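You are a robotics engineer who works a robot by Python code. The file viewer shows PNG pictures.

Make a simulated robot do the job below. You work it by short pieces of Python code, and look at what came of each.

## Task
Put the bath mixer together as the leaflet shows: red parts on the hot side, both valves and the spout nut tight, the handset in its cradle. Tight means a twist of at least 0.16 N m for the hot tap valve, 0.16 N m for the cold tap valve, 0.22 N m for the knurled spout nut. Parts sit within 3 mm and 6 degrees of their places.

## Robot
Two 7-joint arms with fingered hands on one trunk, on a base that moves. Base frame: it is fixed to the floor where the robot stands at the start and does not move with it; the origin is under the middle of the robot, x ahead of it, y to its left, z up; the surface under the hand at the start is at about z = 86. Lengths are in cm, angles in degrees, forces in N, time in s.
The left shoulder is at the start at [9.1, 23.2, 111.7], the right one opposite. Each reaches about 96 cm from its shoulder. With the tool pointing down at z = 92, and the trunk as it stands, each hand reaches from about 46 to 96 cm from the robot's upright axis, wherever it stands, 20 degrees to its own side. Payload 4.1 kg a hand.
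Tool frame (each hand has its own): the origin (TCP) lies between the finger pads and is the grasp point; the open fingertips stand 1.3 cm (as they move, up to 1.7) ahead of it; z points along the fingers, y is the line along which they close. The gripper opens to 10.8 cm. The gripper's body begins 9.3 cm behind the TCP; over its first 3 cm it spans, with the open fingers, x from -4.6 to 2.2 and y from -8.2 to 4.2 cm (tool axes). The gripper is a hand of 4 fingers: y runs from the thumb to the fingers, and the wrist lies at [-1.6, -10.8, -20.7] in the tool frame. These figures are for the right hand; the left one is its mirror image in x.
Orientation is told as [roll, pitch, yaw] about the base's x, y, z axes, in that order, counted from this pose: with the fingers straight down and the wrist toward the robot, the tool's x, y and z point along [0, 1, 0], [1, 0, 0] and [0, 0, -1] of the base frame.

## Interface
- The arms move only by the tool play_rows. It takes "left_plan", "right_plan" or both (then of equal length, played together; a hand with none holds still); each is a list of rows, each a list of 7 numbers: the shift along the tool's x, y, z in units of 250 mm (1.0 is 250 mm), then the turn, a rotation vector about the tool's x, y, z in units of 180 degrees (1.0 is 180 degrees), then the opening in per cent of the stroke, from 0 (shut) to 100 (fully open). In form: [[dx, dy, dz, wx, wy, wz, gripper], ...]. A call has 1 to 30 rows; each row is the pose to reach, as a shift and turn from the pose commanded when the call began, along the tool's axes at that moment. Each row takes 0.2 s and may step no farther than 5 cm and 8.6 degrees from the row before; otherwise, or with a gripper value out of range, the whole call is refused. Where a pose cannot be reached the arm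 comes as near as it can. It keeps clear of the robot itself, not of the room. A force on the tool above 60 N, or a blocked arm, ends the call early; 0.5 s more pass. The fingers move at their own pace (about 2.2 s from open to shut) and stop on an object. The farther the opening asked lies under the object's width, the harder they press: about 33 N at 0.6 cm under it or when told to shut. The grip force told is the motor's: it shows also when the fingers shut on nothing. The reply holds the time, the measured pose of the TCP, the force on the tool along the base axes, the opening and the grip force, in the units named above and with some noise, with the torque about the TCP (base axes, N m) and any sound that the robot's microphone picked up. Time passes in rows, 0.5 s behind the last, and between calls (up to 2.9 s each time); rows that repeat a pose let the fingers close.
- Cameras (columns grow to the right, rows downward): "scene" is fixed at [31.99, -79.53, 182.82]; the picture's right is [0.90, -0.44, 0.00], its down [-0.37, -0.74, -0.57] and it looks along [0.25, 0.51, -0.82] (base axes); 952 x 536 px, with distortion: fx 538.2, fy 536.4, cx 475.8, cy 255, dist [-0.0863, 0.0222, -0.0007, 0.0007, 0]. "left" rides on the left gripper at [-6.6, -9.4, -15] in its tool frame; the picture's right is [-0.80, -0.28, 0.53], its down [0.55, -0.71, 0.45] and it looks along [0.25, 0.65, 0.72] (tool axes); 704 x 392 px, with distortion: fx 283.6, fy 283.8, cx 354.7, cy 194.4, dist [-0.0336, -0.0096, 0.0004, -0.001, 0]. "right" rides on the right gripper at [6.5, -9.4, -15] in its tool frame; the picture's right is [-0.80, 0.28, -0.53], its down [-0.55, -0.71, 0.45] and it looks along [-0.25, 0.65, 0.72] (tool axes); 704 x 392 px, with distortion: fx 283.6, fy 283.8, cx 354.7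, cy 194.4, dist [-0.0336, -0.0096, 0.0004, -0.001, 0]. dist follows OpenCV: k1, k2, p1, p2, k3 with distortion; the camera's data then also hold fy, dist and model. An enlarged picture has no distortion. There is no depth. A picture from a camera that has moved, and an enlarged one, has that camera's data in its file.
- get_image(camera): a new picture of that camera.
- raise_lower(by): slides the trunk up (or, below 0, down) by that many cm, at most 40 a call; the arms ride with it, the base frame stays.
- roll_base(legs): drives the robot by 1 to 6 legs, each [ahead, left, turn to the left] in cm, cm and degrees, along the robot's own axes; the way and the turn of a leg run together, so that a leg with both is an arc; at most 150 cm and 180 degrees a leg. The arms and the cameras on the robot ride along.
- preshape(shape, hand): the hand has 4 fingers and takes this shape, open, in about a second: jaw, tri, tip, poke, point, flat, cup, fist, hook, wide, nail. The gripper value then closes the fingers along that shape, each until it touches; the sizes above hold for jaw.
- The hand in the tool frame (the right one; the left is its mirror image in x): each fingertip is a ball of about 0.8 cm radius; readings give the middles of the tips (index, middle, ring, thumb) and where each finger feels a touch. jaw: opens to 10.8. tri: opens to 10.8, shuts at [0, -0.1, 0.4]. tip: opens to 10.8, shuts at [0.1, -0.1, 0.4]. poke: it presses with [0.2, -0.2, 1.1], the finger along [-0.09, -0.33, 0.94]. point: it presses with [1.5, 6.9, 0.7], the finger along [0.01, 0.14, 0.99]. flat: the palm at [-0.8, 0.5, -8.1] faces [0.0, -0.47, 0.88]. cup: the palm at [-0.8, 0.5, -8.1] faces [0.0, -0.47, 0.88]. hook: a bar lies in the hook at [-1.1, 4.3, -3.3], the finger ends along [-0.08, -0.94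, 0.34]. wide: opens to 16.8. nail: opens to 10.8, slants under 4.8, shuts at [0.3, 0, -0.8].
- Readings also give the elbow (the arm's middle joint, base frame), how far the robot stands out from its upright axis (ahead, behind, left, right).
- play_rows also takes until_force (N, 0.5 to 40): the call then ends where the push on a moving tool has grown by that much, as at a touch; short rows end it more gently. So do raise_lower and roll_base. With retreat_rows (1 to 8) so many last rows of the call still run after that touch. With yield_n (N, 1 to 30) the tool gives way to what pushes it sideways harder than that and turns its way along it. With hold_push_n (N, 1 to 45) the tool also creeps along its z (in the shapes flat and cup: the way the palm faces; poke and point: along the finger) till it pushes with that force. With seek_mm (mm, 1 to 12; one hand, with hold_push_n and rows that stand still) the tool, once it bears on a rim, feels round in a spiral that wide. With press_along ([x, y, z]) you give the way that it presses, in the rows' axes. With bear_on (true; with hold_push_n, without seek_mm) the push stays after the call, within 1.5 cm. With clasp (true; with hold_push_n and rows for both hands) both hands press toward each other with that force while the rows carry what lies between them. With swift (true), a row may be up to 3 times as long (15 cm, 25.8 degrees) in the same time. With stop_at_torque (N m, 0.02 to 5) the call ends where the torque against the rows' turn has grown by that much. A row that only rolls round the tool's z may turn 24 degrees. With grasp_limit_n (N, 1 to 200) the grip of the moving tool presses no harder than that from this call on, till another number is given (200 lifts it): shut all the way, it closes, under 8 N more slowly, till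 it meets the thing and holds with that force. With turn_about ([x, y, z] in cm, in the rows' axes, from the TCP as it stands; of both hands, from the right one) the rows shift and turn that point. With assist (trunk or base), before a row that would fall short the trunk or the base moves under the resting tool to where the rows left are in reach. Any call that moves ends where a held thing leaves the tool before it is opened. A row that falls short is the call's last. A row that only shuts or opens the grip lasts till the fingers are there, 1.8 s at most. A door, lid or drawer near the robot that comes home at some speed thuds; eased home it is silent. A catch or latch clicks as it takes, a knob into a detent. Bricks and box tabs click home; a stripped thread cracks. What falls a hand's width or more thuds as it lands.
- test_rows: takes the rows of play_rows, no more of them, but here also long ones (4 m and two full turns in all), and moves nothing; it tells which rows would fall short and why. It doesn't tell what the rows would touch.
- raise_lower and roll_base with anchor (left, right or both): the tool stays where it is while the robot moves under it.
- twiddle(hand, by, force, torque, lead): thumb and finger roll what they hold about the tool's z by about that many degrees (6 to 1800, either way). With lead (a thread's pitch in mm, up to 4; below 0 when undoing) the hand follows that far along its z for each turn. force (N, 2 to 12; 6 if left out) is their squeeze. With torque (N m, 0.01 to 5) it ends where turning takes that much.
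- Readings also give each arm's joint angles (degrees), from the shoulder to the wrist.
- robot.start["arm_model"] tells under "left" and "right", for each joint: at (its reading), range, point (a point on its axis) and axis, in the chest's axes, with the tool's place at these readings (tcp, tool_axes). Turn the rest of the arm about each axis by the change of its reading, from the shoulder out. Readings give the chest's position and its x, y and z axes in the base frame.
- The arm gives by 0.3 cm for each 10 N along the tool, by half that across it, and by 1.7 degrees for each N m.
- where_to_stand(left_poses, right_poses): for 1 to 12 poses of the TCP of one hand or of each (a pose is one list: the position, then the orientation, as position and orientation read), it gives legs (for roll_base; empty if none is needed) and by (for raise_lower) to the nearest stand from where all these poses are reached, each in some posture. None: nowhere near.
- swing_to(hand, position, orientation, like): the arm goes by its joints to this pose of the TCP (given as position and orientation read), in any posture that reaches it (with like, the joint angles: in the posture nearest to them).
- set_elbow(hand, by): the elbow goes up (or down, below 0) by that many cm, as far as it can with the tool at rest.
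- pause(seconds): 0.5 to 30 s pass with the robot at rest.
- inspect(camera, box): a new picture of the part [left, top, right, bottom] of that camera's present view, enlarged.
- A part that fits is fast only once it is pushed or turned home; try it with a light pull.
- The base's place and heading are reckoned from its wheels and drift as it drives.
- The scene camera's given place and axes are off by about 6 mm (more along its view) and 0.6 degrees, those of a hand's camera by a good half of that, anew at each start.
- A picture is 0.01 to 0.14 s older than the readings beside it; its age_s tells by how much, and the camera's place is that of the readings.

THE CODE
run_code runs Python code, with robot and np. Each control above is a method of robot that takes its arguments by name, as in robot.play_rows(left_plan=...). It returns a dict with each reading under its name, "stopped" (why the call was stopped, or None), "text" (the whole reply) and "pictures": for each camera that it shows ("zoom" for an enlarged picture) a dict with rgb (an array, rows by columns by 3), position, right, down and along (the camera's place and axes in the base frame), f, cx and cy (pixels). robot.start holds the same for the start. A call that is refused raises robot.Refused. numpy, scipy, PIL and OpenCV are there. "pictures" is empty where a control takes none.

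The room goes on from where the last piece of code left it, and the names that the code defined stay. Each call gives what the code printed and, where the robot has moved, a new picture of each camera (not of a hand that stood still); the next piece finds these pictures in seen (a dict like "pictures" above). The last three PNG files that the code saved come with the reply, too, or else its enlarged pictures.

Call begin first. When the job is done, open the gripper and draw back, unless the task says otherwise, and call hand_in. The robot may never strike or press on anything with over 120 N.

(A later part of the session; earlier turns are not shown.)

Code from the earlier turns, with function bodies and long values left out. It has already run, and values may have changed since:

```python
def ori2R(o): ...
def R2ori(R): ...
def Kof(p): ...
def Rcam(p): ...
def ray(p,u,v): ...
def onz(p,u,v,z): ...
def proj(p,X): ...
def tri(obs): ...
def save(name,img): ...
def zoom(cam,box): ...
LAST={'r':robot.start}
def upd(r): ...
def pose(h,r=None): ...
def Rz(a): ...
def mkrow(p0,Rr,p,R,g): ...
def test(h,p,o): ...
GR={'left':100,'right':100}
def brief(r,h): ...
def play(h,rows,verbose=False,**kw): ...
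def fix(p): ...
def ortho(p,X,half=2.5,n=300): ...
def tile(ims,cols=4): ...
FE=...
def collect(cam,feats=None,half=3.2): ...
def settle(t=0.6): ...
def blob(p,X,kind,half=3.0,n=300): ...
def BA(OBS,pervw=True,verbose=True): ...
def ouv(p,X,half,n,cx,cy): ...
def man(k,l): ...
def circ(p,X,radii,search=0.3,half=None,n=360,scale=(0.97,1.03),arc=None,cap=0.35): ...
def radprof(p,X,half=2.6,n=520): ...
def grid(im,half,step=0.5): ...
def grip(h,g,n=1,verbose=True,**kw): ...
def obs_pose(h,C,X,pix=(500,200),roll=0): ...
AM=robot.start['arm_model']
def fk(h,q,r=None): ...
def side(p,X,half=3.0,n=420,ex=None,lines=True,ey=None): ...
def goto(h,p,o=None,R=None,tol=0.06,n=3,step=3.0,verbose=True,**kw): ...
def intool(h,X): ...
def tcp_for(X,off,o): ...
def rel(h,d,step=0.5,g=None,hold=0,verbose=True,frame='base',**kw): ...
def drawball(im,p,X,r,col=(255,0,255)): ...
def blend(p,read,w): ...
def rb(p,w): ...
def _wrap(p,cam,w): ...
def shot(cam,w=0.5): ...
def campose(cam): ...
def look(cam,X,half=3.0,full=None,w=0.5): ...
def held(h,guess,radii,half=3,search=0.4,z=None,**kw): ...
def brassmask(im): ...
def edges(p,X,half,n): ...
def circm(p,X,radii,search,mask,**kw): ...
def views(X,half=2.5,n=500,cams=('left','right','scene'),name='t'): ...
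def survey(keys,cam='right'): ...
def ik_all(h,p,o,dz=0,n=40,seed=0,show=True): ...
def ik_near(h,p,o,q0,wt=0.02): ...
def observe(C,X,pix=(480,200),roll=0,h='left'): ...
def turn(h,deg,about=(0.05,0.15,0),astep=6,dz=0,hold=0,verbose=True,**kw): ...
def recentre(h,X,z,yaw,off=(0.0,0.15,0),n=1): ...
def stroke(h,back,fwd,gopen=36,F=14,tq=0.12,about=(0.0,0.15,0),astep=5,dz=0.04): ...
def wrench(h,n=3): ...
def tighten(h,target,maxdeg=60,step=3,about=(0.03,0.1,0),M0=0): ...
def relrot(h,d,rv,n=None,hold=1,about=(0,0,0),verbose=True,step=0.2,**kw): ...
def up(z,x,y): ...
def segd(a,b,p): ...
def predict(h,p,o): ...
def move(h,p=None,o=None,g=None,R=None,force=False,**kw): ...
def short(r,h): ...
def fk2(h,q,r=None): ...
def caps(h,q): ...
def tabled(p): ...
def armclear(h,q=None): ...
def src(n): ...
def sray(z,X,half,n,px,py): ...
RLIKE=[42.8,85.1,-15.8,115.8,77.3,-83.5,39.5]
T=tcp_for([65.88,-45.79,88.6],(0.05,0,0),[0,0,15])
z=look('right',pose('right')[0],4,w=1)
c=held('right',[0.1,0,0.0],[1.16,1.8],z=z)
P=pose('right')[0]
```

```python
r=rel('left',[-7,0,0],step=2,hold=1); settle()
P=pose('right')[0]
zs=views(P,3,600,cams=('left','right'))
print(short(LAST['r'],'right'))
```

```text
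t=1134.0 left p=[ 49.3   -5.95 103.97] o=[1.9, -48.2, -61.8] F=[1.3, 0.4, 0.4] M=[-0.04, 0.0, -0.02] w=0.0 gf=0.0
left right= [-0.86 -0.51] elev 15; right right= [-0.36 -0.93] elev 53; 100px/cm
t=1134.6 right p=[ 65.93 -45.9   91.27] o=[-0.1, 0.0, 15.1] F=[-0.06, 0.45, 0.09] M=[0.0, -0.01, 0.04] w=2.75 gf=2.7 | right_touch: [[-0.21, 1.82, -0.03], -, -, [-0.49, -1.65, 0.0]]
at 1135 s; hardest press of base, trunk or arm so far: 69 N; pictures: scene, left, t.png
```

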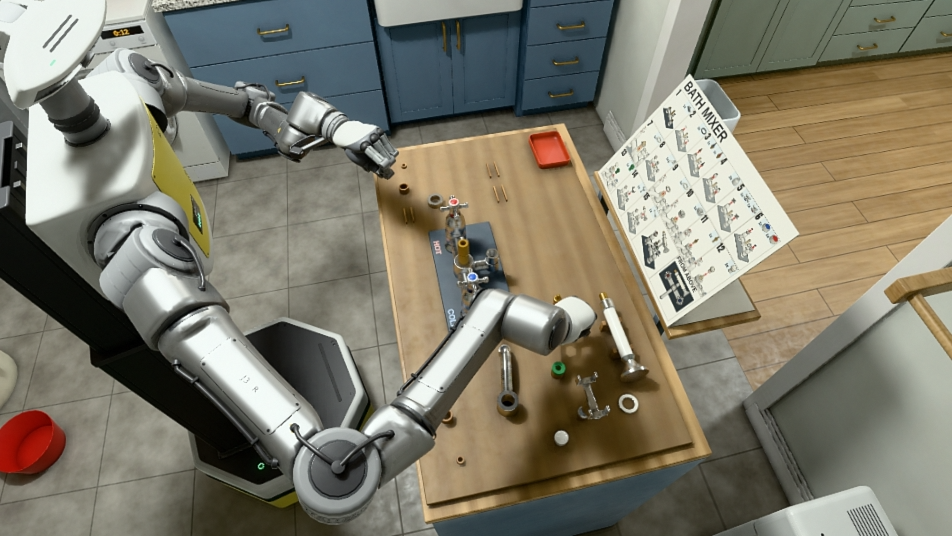

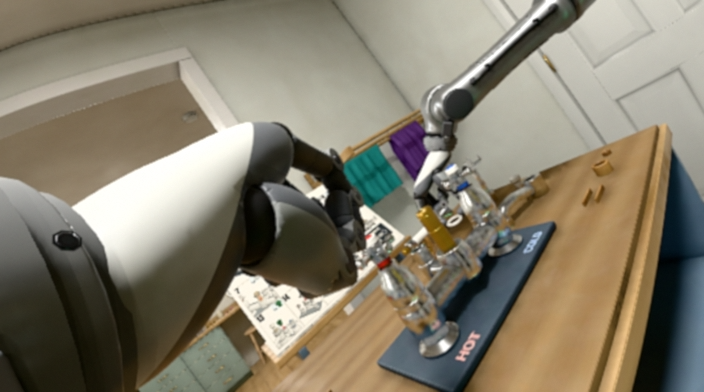

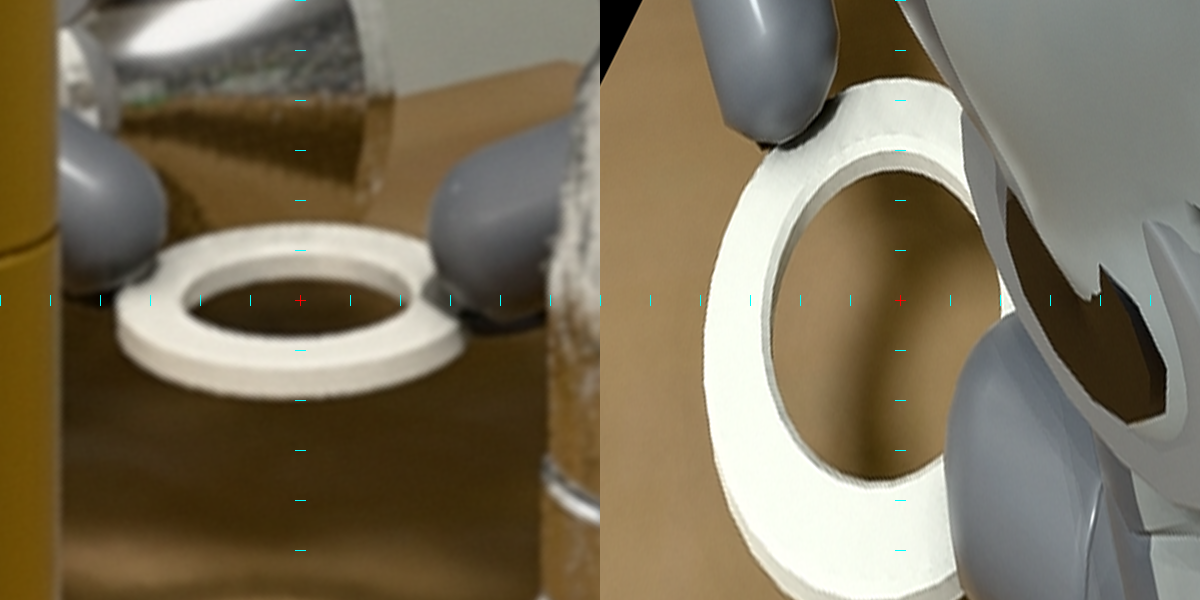

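```python
r=rel('right',[0,0,14.5],step=1.0)
print(predict('right',[55.99,-24.27,102],[0,0,15]),predict('right',[55.99,-24.27,98.5],[0,0,15]))
r=move('right',[62,-25,105.8],[0,0,15],step=1.2,verbose=False); print(short(r,'right'))
r=move('right',[55.99,-24.37,105.0],[0,0,15],step=1.0,verbose=False)
r=goto('right',[56.02,-24.42,102.0],[0,0,15],n=1,step=0.6)
print(short(LAST['r'],'right'))
zs=views([55.99,-24.27,101.3],2.5,500)
```

```text
t=1138.1 right p=[ 65.82 -45.86 105.73] o=[-0.1, -0.1, 15.1] F=[-0.1, -0.2, 1.7] M=[-0.04, 0.03, 0.0] w=2.8 gf=2.7 | right_touch: [[-0.2, 1.78, -0.13], -, -, [-0.53, -1.66, -0.05]]
(11.8, 'wrist-cold') (8.6, 'wrist-cold')
t=1142.4 right p=[ 62.11 -24.9  105.79] o=[-0.2, 0.0, 15.1] F=[-0.3, 0.7, 0.1] M=[0.01, -0.01, -0.03] w=2.77 gf=2.7 | right_touch: [[-0.21, 1.8, -0.13], -, -, [-0.06, -1.64, -0.08]]
t=1147.1 right p=[ 56.06 -24.37 102.  ] o=[0.1, 0.1, 15.1] F=[-0.3, -0.4, -0.9] M=[0.0, 0.01, 0.0] w=2.65 gf=3.1
t=1147.1 right p=[ 56.06 -24.37 102.  ] o=[0.1, 0.1, 15.1] F=[-0.3, -0.4, -0.9] M=[0.0, 0.01, 0.0] w=2.65 gf=3.1 | right_touch: [[-0.21, 1.81, -0.07], -, -, [-0.03, -1.61, 0.05]]
left right= [-0.82 -0.57] elev 9; right right= [-0.35 -0.94] elev 55; scene right= [ 0.92 -0.4 ] elev 54; 100px/cm
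at 1147 s; hardest press of base, trunk or arm so far: 69 N; pictures: scene, right, t.png
```

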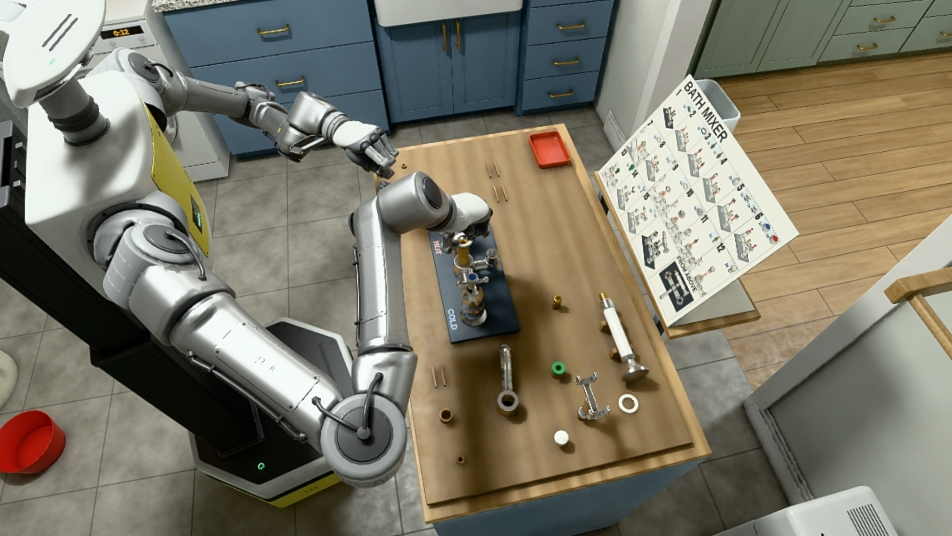

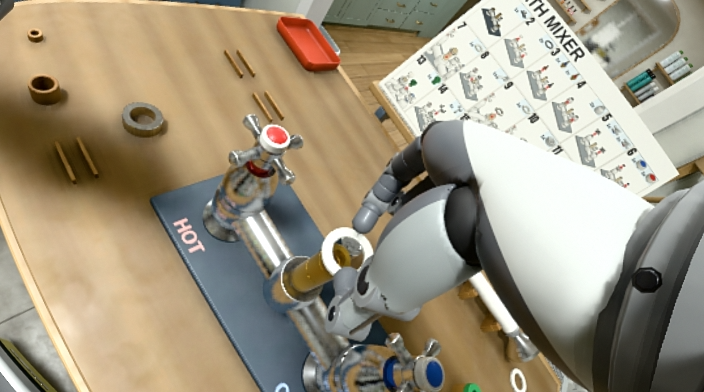

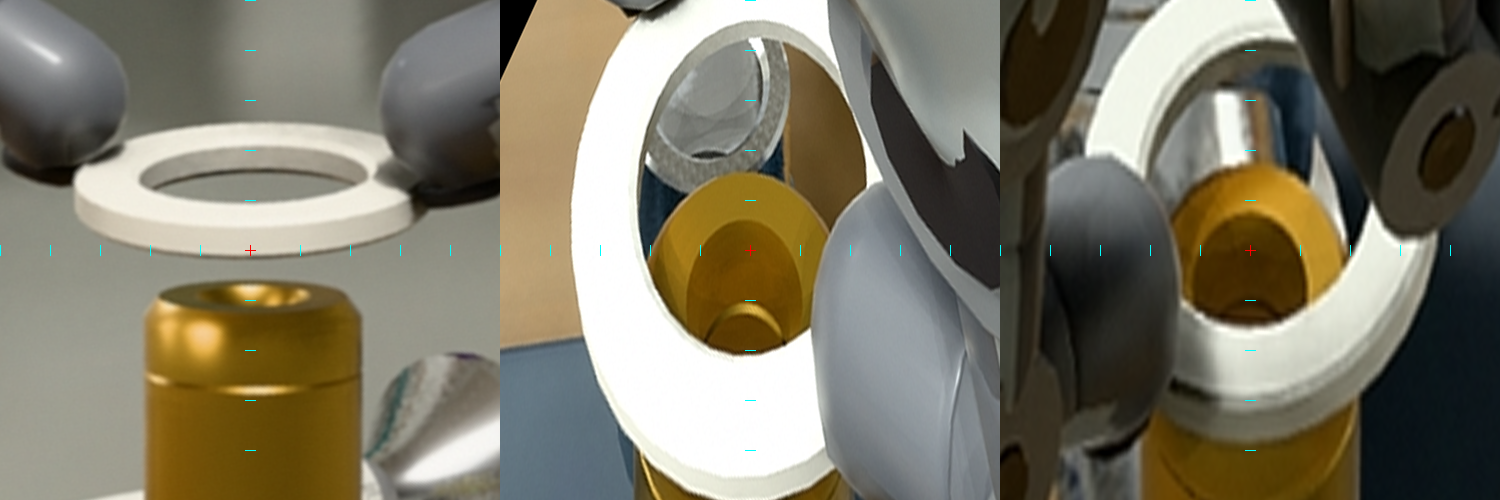

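```python
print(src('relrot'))
def toolrows(h,d,rv,n,hold=1,about=(0,0,0),**kw):
    R=pose(h)[1]; dt=R.T@np.array(d,float); rv=np.array(rv,float)
    rows=[[float(x) for x in dt*(i+1)/n/25]+[float(x) for x in rv*(i+1)/n/180]+[GR[h]] for i in range(n)]; rows+=[rows[-1]]*hold
    r=robot.play_rows(**{h+'_plan':rows},turn_about=[float(a) for a in about],**kw); LAST['r']=r; print(short(r,h)[:330]); return r
r=toolrows('right',[-0.05,0.11,-0.55],[0,7,0],8,hold=2,about=(0.1,0,0.1))
zs=views([55.99,-24.27,101.0],2.5,500)
```

```text
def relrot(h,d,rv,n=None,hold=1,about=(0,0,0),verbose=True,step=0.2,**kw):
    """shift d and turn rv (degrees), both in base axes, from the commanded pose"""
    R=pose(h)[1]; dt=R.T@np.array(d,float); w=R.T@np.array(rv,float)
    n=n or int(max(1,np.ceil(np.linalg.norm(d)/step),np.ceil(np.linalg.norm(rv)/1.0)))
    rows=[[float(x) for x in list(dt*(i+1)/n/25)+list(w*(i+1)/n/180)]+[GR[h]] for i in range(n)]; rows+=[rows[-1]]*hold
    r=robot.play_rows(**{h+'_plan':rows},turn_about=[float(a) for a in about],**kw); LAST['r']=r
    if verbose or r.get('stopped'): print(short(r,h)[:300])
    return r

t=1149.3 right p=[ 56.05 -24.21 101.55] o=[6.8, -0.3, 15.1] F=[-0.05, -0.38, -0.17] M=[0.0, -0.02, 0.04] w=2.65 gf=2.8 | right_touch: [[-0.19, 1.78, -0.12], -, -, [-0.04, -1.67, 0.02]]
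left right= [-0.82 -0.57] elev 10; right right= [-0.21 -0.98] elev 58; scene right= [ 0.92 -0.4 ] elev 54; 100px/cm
at 1149 s; hardest press of base, trunk or arm so far: 69 N; pictures: scene, right, t.png
```

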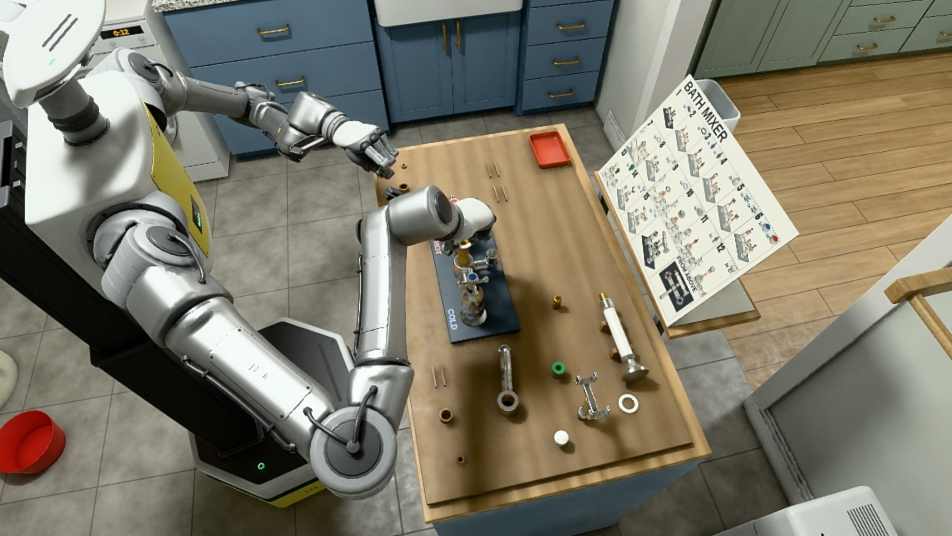

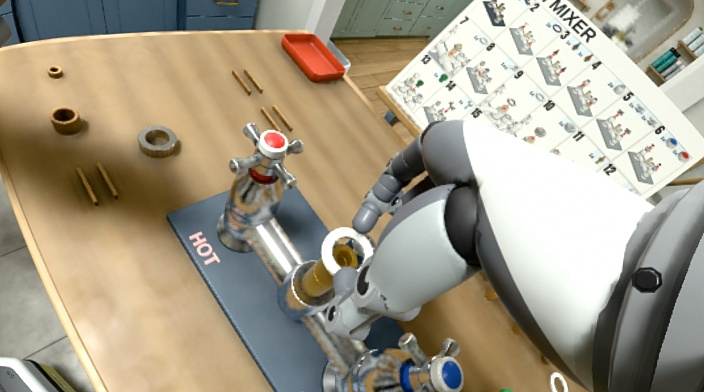

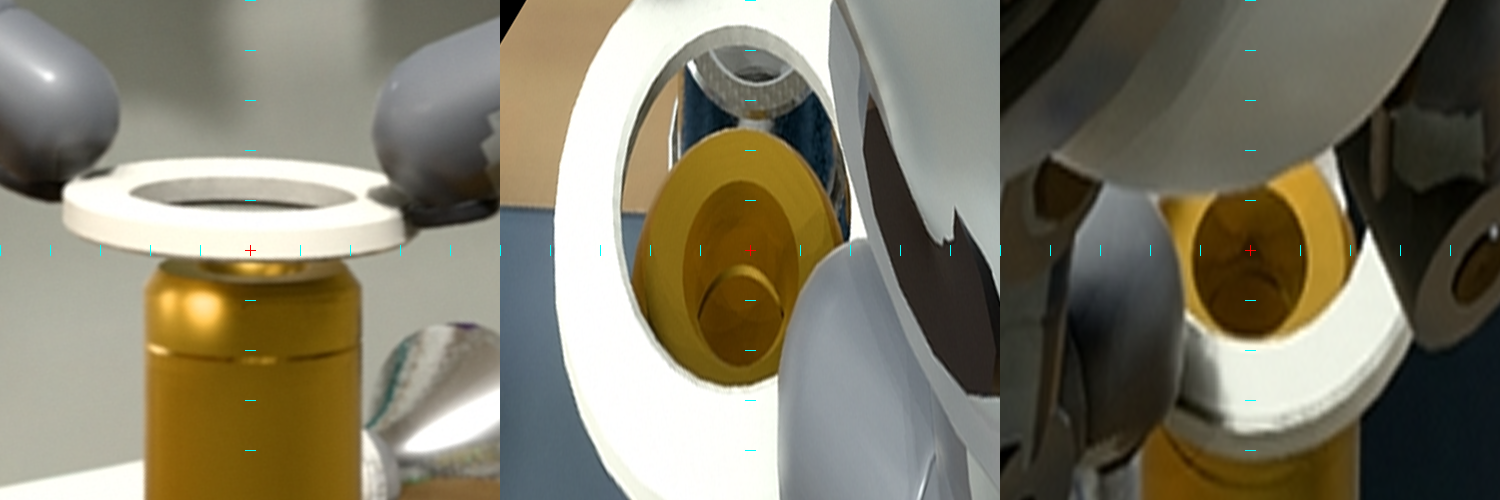

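```python
r=toolrows('right',[-0.057,-0.085,-0.15],[0,1.5,0],3,hold=2,about=(0.1,0,0.1))
r=rel('right',[0,0,-0.8],step=0.05,until_force=1.5,hold=1)
zs=views([55.99,-24.27,100.5],2.5,500)
```

```text
t=1150.8 right p=[ 55.93 -24.42 101.39] o=[8.4, -0.1, 15.2] F=[0.14, 0.3, -0.33] M=[0.04, 0.04, 0.02] w=2.65 gf=2.9 | right_touch: [[-0.28, 1.77, -0.1], -, -, [-0.11, -1.75, 0.01]]
t=1154.3 right p=[ 55.91 -24.43 100.52] o=[8.4, -0.1, 15.2] F=[-0.6, -0.8, -0.6] M=[0.0, -0.02, 0.0] w=2.65 gf=2.9 | right_touch: [[-0.16, 1.79, -0.12], -, -, [-0.09, -1.72, -0.07]]
left right= [-0.82 -0.57] elev 10; right right= [-0.16 -0.99] elev 57; scene right= [ 0.92 -0.4 ] elev 54; 100px/cm
at 1154 s; hardest press of base, trunk or arm so far: 69 N; pictures: scene, right, t.png
```

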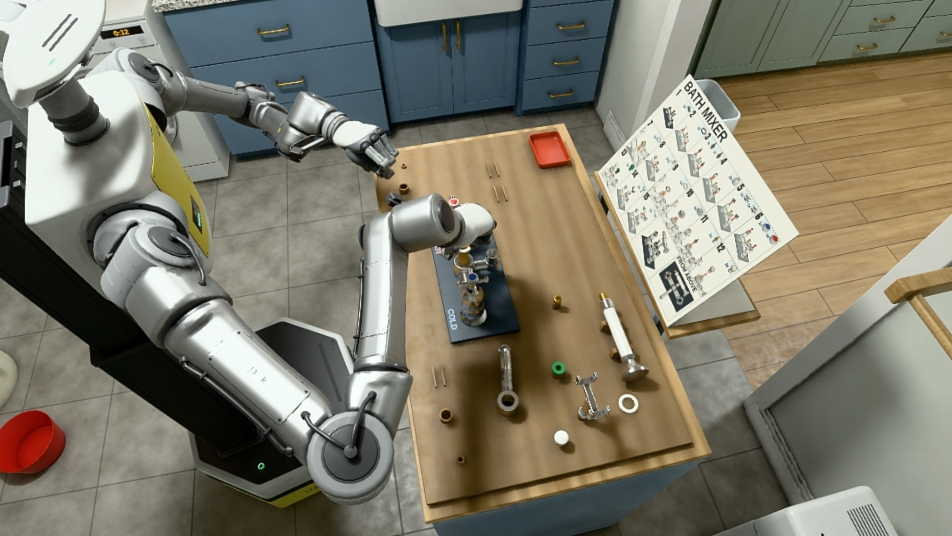

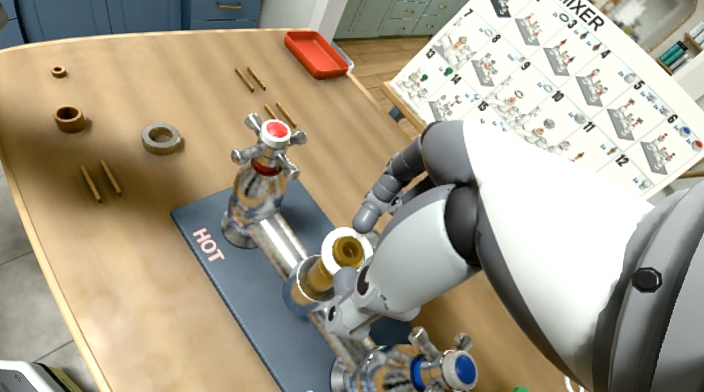

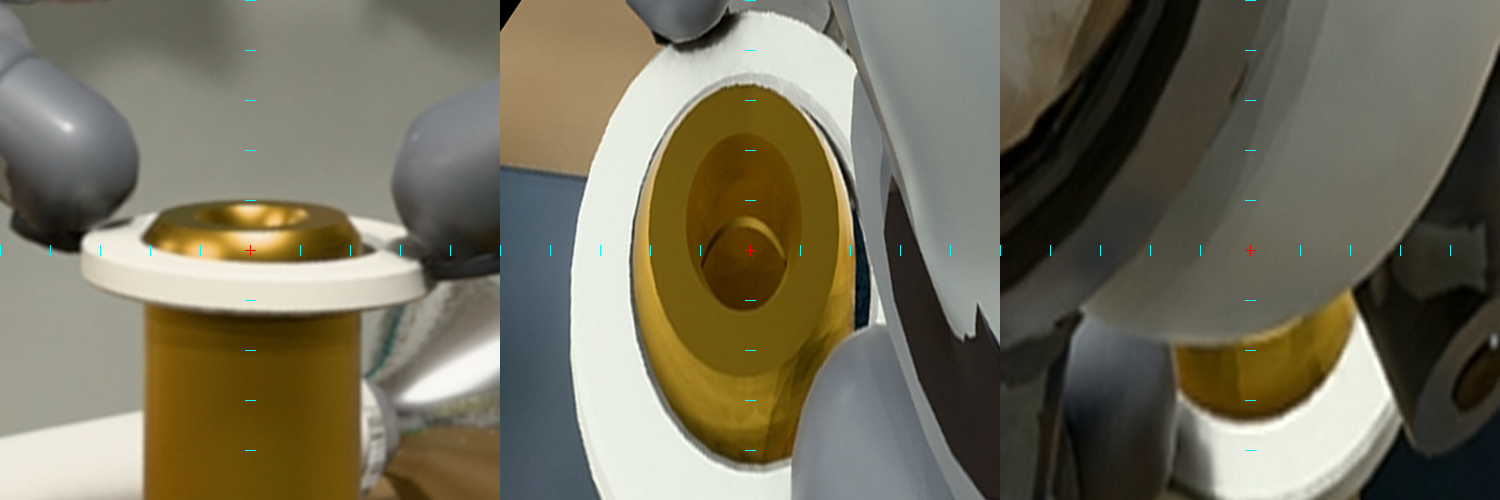

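```python
r=rel('right',[0.04,0.06,-0.2],step=0.1,until_force=2,hold=1)
r=rel('right',[0,0,-1.5],step=0.1,until_force=2,hold=1)
zs=views([55.99,-24.27,100.5],5,700,cams=('left','right'))
```

```text
t=1155.6 right p=[ 56.02 -24.38 100.33] o=[8.4, -0.1, 15.2] F=[-0.1, 1.1, 0.7] M=[-0.03, 0.0, 0.02] w=2.65 gf=3.1 | right_touch: [[-0.2, 1.73, -0.13], -, -, [-0.1, -1.73, 0.02]]
t=1159.2 right p=[ 56.01 -24.36  98.8 ] o=[8.4, -0.1, 15.2] F=[-0.5, 1.0, -0.5] M=[0.0, -0.01, 0.01] w=2.65 gf=2.9 | right_touch: [[-0.2, 1.8, -0.12], -, -, [-0.07, -1.62, -0.02]]
left right= [-0.82 -0.57] elev 10; right right= [-0.17 -0.99] elev 55; 70px/cm
at 1159 s; hardest press of base, trunk or arm so far: 69 N; pictures: scene, right, t.png
```

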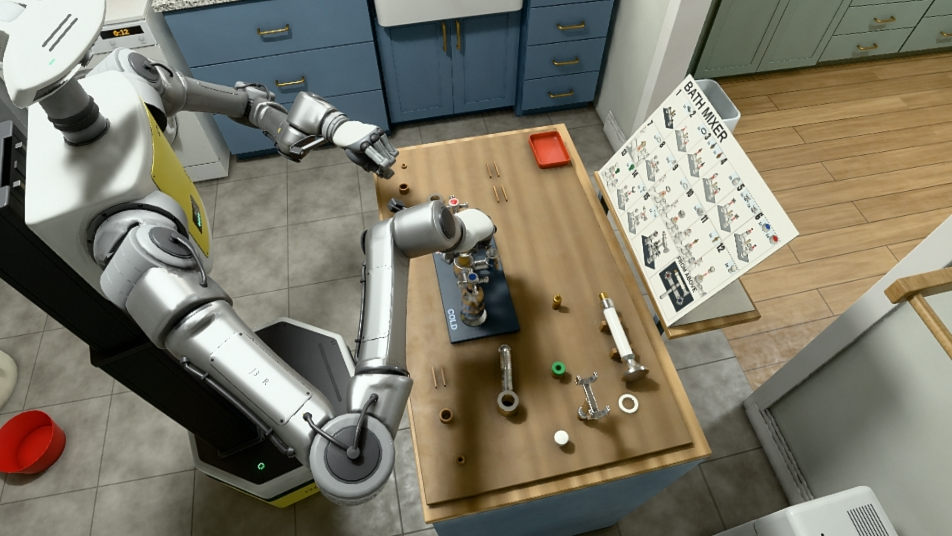

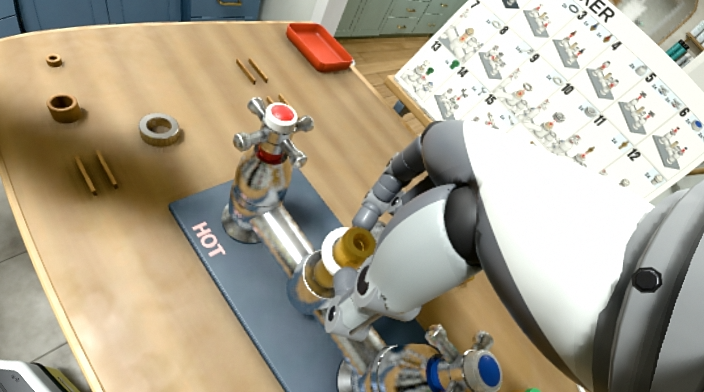

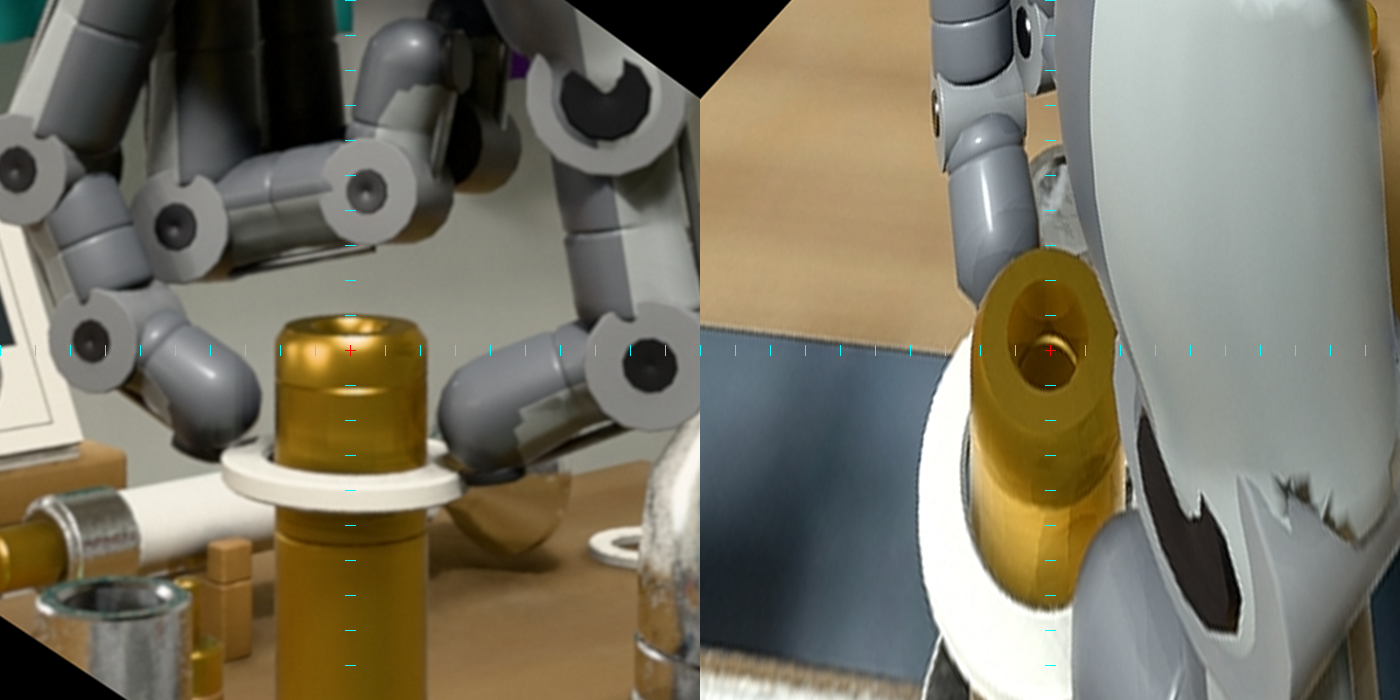

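```python
r=rel('right',[0,0,-0.5],step=0.1,until_force=2,hold=1)
r=grip('right',38,6)
r=rel('right',[0,0,6],step=0.5,until_force=3)
zs=views([55.99,-24.27,96.0],4,500)
```

```text
t=1160.6 right p=[ 56.12 -24.39  98.35] o=[8.4, -0.1, 15.2] F=[-0.3, 0.2, 0.3] M=[0.01, 0.0, -0.01] w=2.57 gf=2.9 | right_touch: [[-0.22, 1.83, -0.12], -, -, [-0.39, -1.62, -0.08]]
t=1163.1 right p=[ 56.13 -24.4   98.34] o=[8.4, -0.1, 15.2] F=[-0.05, 0.04, 0.01] M=[0.0, -0.01, 0.0] w=4.08 gf=0.2 | right joints allow a turn about the tool's z of: [110.0, -230.0] | hardest press of base, trunk or arm so far: 69 N | stops so far: 1 [[0.13, 2.91, -0.63], [-0.93, -0.37, -5.19], [-2.69, -0.79, -5.92], [-0.01, -2.9, -0.91]]
t=1165.9 right p=[ 56.12 -24.49 104.3 ] o=[8.4, -0.1, 15.2] F=[0.3, 0.1, 0.3] M=[0.03, 0.0, -0.03] w=4.08 gf=0.0
left right= [-0.82 -0.57] elev 17; right right= [-0.16 -0.99] elev 67; scene right= [ 0.92 -0.4 ] elev 55; 62px/cm
at 1166 s; hardest press of base, trunk or arm so far: 69 N; pictures: scene, right, t.png
```

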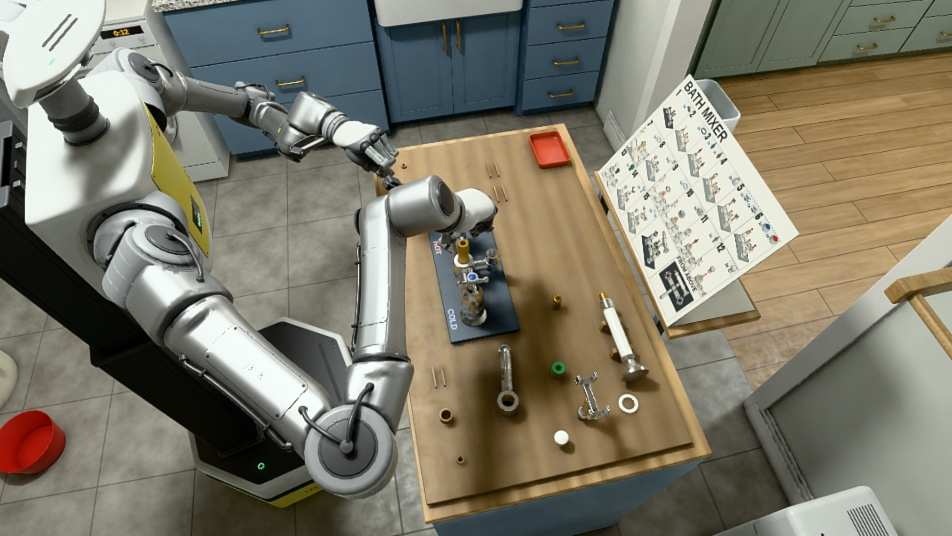

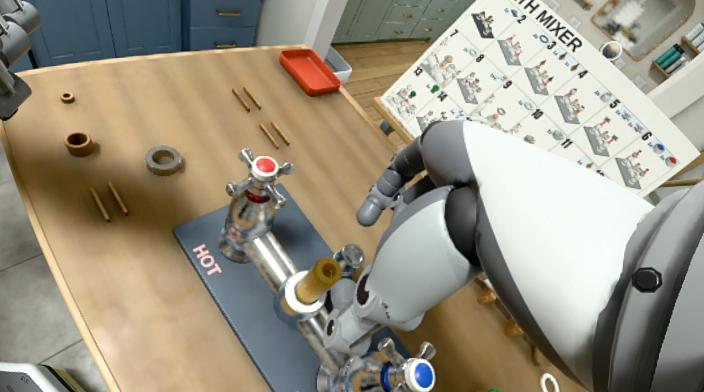

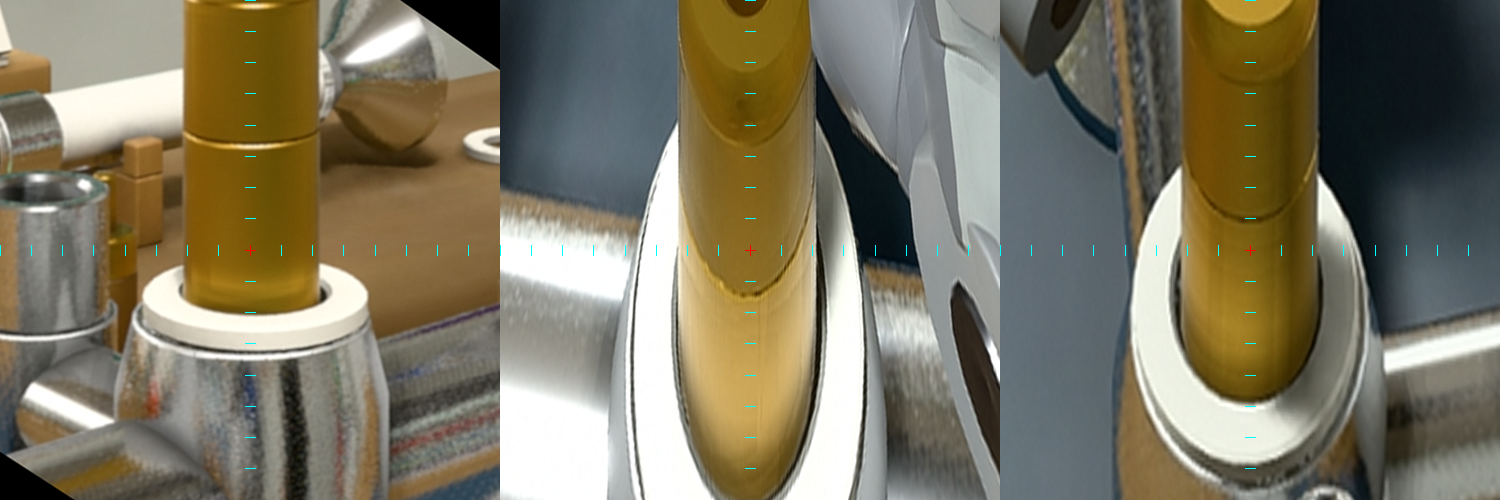

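```python
r=rel('right',[0,0,4],step=2,verbose=False)
for yw in (-55,-45,-35,-25):
    q,e=ik_near('right',np.array([51.12,-52.29,90.1]),[0,0,yw],RLIKE)[:2]; print('pick',yw,np.round(q),e,armclear('right',q))
for yw in (46,56,66,76):
    q,e=ik_near('right',np.array([55.99,-24.27,98.2]),[0,0,yw],RLIKE)[:2]; print('place',yw,np.round(q),e,armclear('right',q))
print(np.array(AM['right']['range']).T)
r=move('right',[51,-50,108],[0,0,-15],verbose=False); robot.preshape(shape='tri',hand='right'); GR['right']=100; r=grip('right',52,4)
r=goto('right',[51.1,-52.3,99],[0,0,-25],n=1); print(LAST['r']['right_joint angles'])
Xh=np.array([51.12,-52.29,90.7])
z=look('right',[53,-48,89.5],8); zs=look('scene',[53,-48,89.5],8)
save('t',z['rgb']); save('t2',tile([grid(ortho(z,Xh,3,500),3),grid(ortho(zs,Xh,3,500),3)],2))
```

```text
pick -55 [  6.  69. -20. 123.  29. -93.  93.] 0.0 (4.0, 'cam-cold')
pick -45 [  2.  69. -16. 123.  29. -86.  83.] 0.0 (5.0, 'cam-cold')
pick -35 [ -1.  68. -12. 123.  30. -79.  72.] 0.0 (6.0, 'cam-cold')
pick -25 [ -4.  68.  -8. 123.  34. -73.  61.] 0.0 (7.8, 'cam-cold')
place 46 [ 34.  65. -31. 129.  69. -68.  14.] 0.0 (7.0, 'wrist-cold')
place 56 [ 34.  65. -29. 126.  77. -68.   1.] 0.0 (6.6, 'wrist-cold')
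place 66 [ 35.  63. -27. 122.  85. -72. -12.] 0.0 (6.3, 'wrist-cold')
place 76 [ 36.  60. -24. 118.  91. -77. -24.] 0.0 (6.8, 'wrist-cold')
[[ -66.  -23. -147.    2. -164. -115. -172.]
 [ 170.  147.  147.  144.  164.  115.  172.]]
t=1172.5 right p=[ 51.03 -50.09 107.68] o=[0.0, -0.2, -14.8] F=[0.21, -0.07, -0.22] M=[0.02, 0.01, -0.01] w=5.56 gf=0.1 | right joints allow a turn about the tool's z of: [110.0, -220.0] | hardest press of base, trunk or arm so far: 69 N | stops so far: 1 [[0.98, 3.51, 0.41], [-0.87, 3.54, 0.38], [-2.69, -0.79, -5.92], [-0.25, -3.62, 0.37]]
t=1175.4 right p=[ 51.   -52.43  98.89] o=[-0.1, 0.0, -24.8] F=[0.6, -0.2, 0.1] M=[0.02, -0.01, -0.03] w=5.57 gf=0.0
[15.5, 107.4, -39.0, 129.4, 45.7, -50.0, 86.3]
at 1175 s; hardest press of base, trunk or arm so far: 69 N; pictures: scene, right, t.png, t2.png
```

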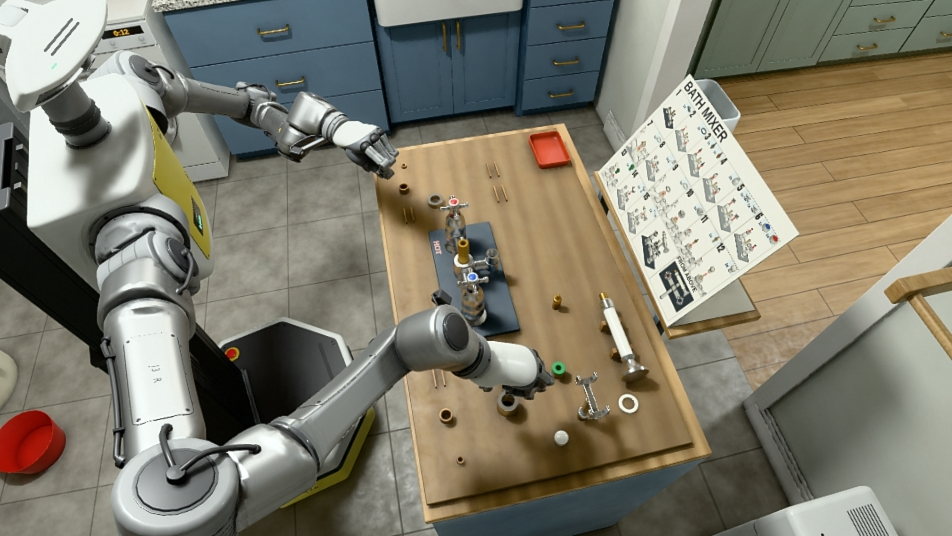

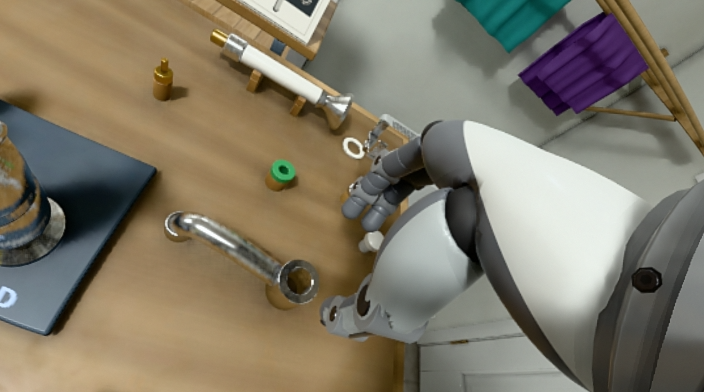

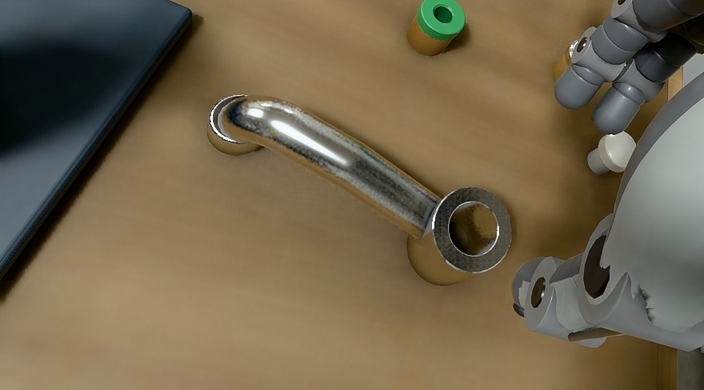

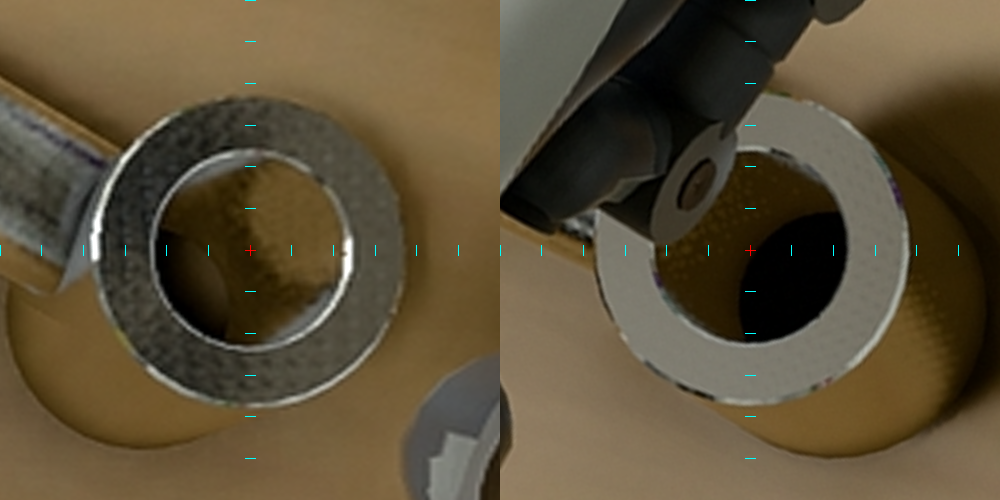

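```python
r=grip('right',47,3,verbose=False)
o=[0,0,-57]
T=tcp_for([51.12,-52.30,96],(0,0.05,0),o); r=goto('right',T,o,n=0); print(LAST['r']['right_joint angles'])
T=tcp_for([51.12,-52.30,92.3],(0,0.05,0),o); r=goto('right',T,o,n=1,step=1,until_force=5)
z=look('right',Xh,5,w=1); c=circ(z,Xh,[1.17,1.87],0.4); print(c['X'],c['s'],intool('right',c['X']))
save('t',z['rgb'])
```

```text
t=1178.0 right p=[ 51.04 -52.21  96.06] o=[0.0, 0.1, -56.8] F=[0.9, -0.3, 0.4] M=[0.02, -0.01, -0.04] w=5.17 gf=0.1
[22.4, 91.7, -39.3, 129.2, 44.4, -84.9, 109.5]
CLEARANCE right (5.5, 'cam-cold')
CLEARANCE right (5.5, 'cam-cold')
t=1181.0 right p=[ 51.05 -52.32  92.32] o=[0.1, -0.1, -57.0] F=[0.4, -0.8, 0.8] M=[0.01, -0.01, -0.01] w=5.17 gf=0.1
[ 51.19 -52.32  90.7 ] 1.0150000000000001 [0.12 0.07 1.62]
at 1181 s; hardest press of base, trunk or arm so far: 69 N; pictures: scene, right, t.png
```

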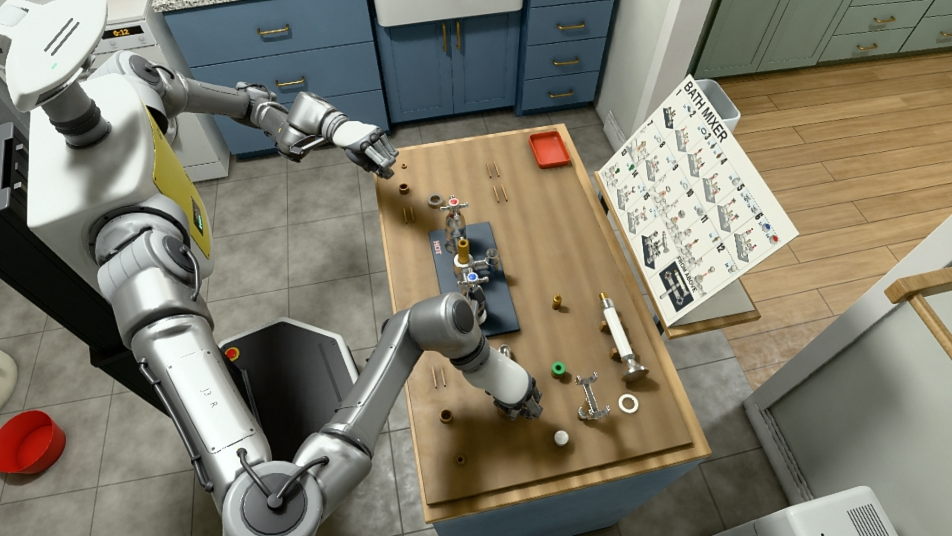

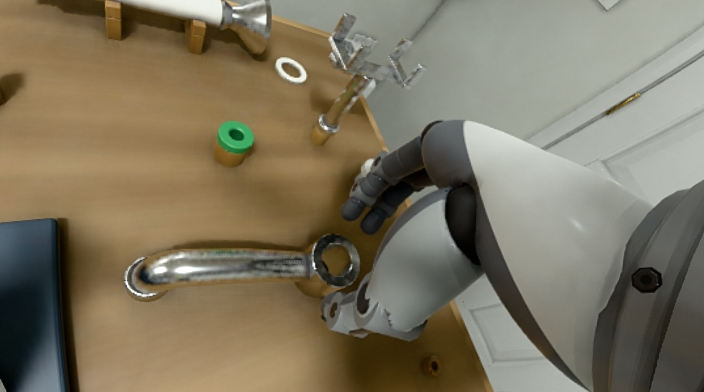

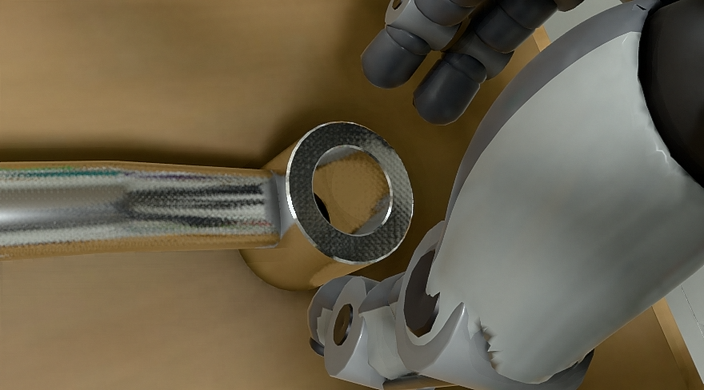

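```python
r=rel('right',[0.1,0,2.2],step=0.25,frame='tool',hold=1,until_force=3)
r=grip('right',0,8,grasp_limit_n=10)
r=grip('right',0,5,grasp_limit_n=24)
z0=look('right',[53,-48,89.5],8,w=1); P0,R0=pose('right'); c=held('right',[0,0.1,P0[2]-90.7],[1.17,1.87]); print(c['t'],c['s'])
r=rel('right',[0,0,1.5],step=0.3,hold=4)
z1=look('right',[53,-48,91],8,w=1); c1=held('right',[0,0.1,P0[2]-90.7],[1.17,1.87]); print(c1['t'],c1['s'])
save('t',tile([z0['rgb'],z1['rgb']],1))
```

```text
t=1183.2 right p=[ 50.96 -52.28  90.18] o=[0.1, 0.0, -57.0] F=[-0.1, -0.6, 0.3] M=[0.01, 0.0, -0.02] w=5.17 gf=0.1
t=1186.3 right p=[ 50.96 -52.3   90.2 ] o=[0.1, -0.1, -57.0] F=[-0.08, -0.51, 0.06] M=[-0.03, 0.0, 0.01] w=2.94 gf=10.0 | right joints allow a turn about the tool's z of: [70.0, -70.0] | hardest press of base, trunk or arm so far: 69 N | stops so far: 1 | right_touch: [[0.72, 1.66, 0.5], [-0.68, 1.57, 0.4], -, [0.01, -1.91, 0.36]] [[0.89, 2.11, 0.39], [-0.95, 2.12, 0.33], [-2.7, -0.47, -7.2], [-0.15, -2.39, 0.29]]
t=1187.8 right p=[ 50.96 -52.29  90.19] o=[0.1, 0.0, -57.0] F=[-0.41, -0.34, 0.03] M=[0.0, 0.0, 0.03] w=2.58 gf=24.2 | right joints allow a turn about the tool's z of: [70.0, -70.0] | hardest press of base, trunk or arm so far: 69 N | stops so far: 1 | right_touch: [[0.93, 1.67, 0.44], [-0.9, 1.62, 0.38], -, [-0.03, -1.79, 0.34]] [[1.01, 2.12, 0.3], [-1.03, 2.05, 0.39], [-2.7, -0.47, -7.2], [-0.18, -2.43, 0.3]]
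[ 0.07  0.04 -0.51] 1.0070000000000001
t=1190.1 right p=[ 51.03 -52.19  91.62] o=[-0.2, -0.2, -57.1] F=[0.05, -0.11, -1.89] M=[-0.09, 0.01, -0.01] w=2.45 gf=23.9 | right_touch: [[0.94, 1.63, 0.39], [-0.75, 1.57, 0.4], -, [0.02, -1.94, 0.24]]
[ 0.17  0.01 -0.51] 1.0190000000000001
at 1190 s; hardest press of base, trunk or arm so far: 69 N; pictures: scene, right, t.png
```

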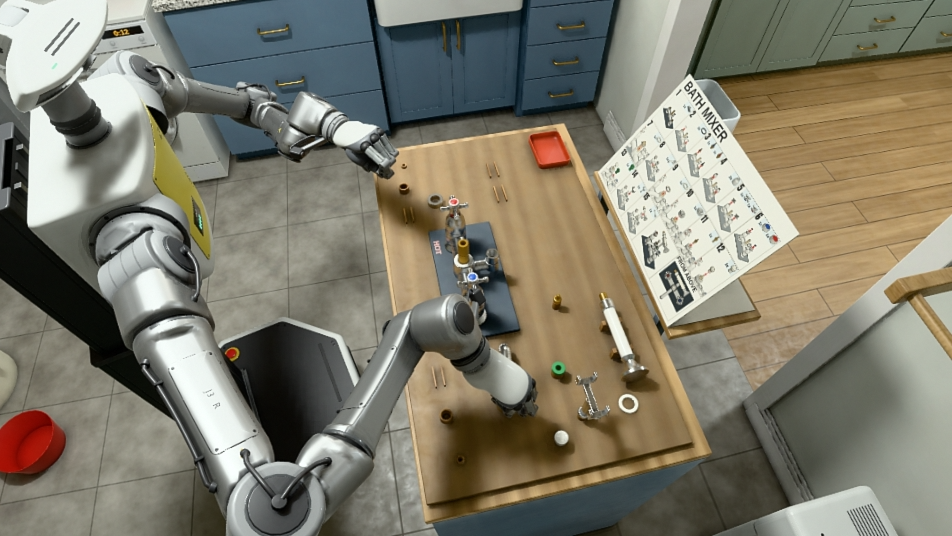

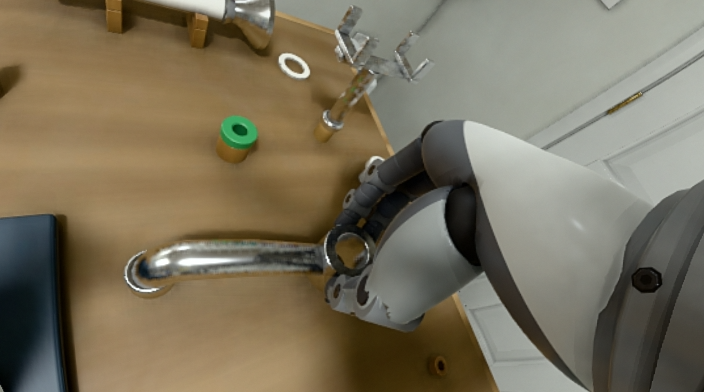

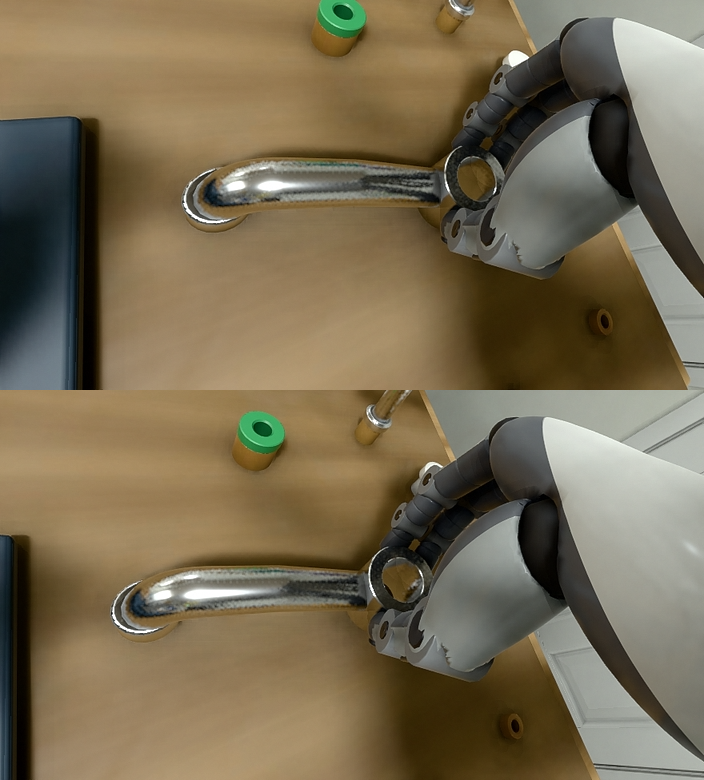

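```python
r=rel('right',[0,0,1.5],step=0.3,hold=4)
P=pose('right')[0]
zl=look('left',P+[2,4,-1],8); zs=look('scene',P+[2,4,-1],8)
c1=held('right',[0,0.1,-0.51],[1.17,1.87]); print(c1['t'],c1['s'])
r=settle(3.0); print(short(r,'right'))
c2=held('right',[0,0.1,-0.51],[1.17,1.87]); print(c2['t'],c2['s'])
save('t',tile([side(zl,P+[0,0,-1],6,700),side(zs,P+[0,0,-1],6,700)],2))
```

```text
t=1192.4 right p=[ 51.1  -52.21  93.03] o=[-0.2, -0.2, -57.1] F=[-0.12, 0.09, -1.64] M=[-0.05, 0.03, 0.02] w=2.45 gf=24.3 | right_touch: [[0.91, 1.52, 0.41], [-0.66, 1.61, 0.38], -, [-0.01, -1.87, 0.29]]
[ 0.18  0.   -0.51] 1.0190000000000001
t=1195.4 right p=[ 51.1  -52.21  93.03] o=[-0.2, -0.2, -57.1] F=[0.08, 0.04, -1.94] M=[-0.07, 0.0, -0.01] w=2.43 gf=23.9 | right_touch: [[0.91, 1.59, 0.43], [-0.66, 1.56, 0.34], -, [0.1, -1.93, 0.33]]
[ 0.21 -0.02 -0.51] 1.034
at 1195 s; hardest press of base, trunk or arm so far: 69 N; pictures: scene, right, t.png
```

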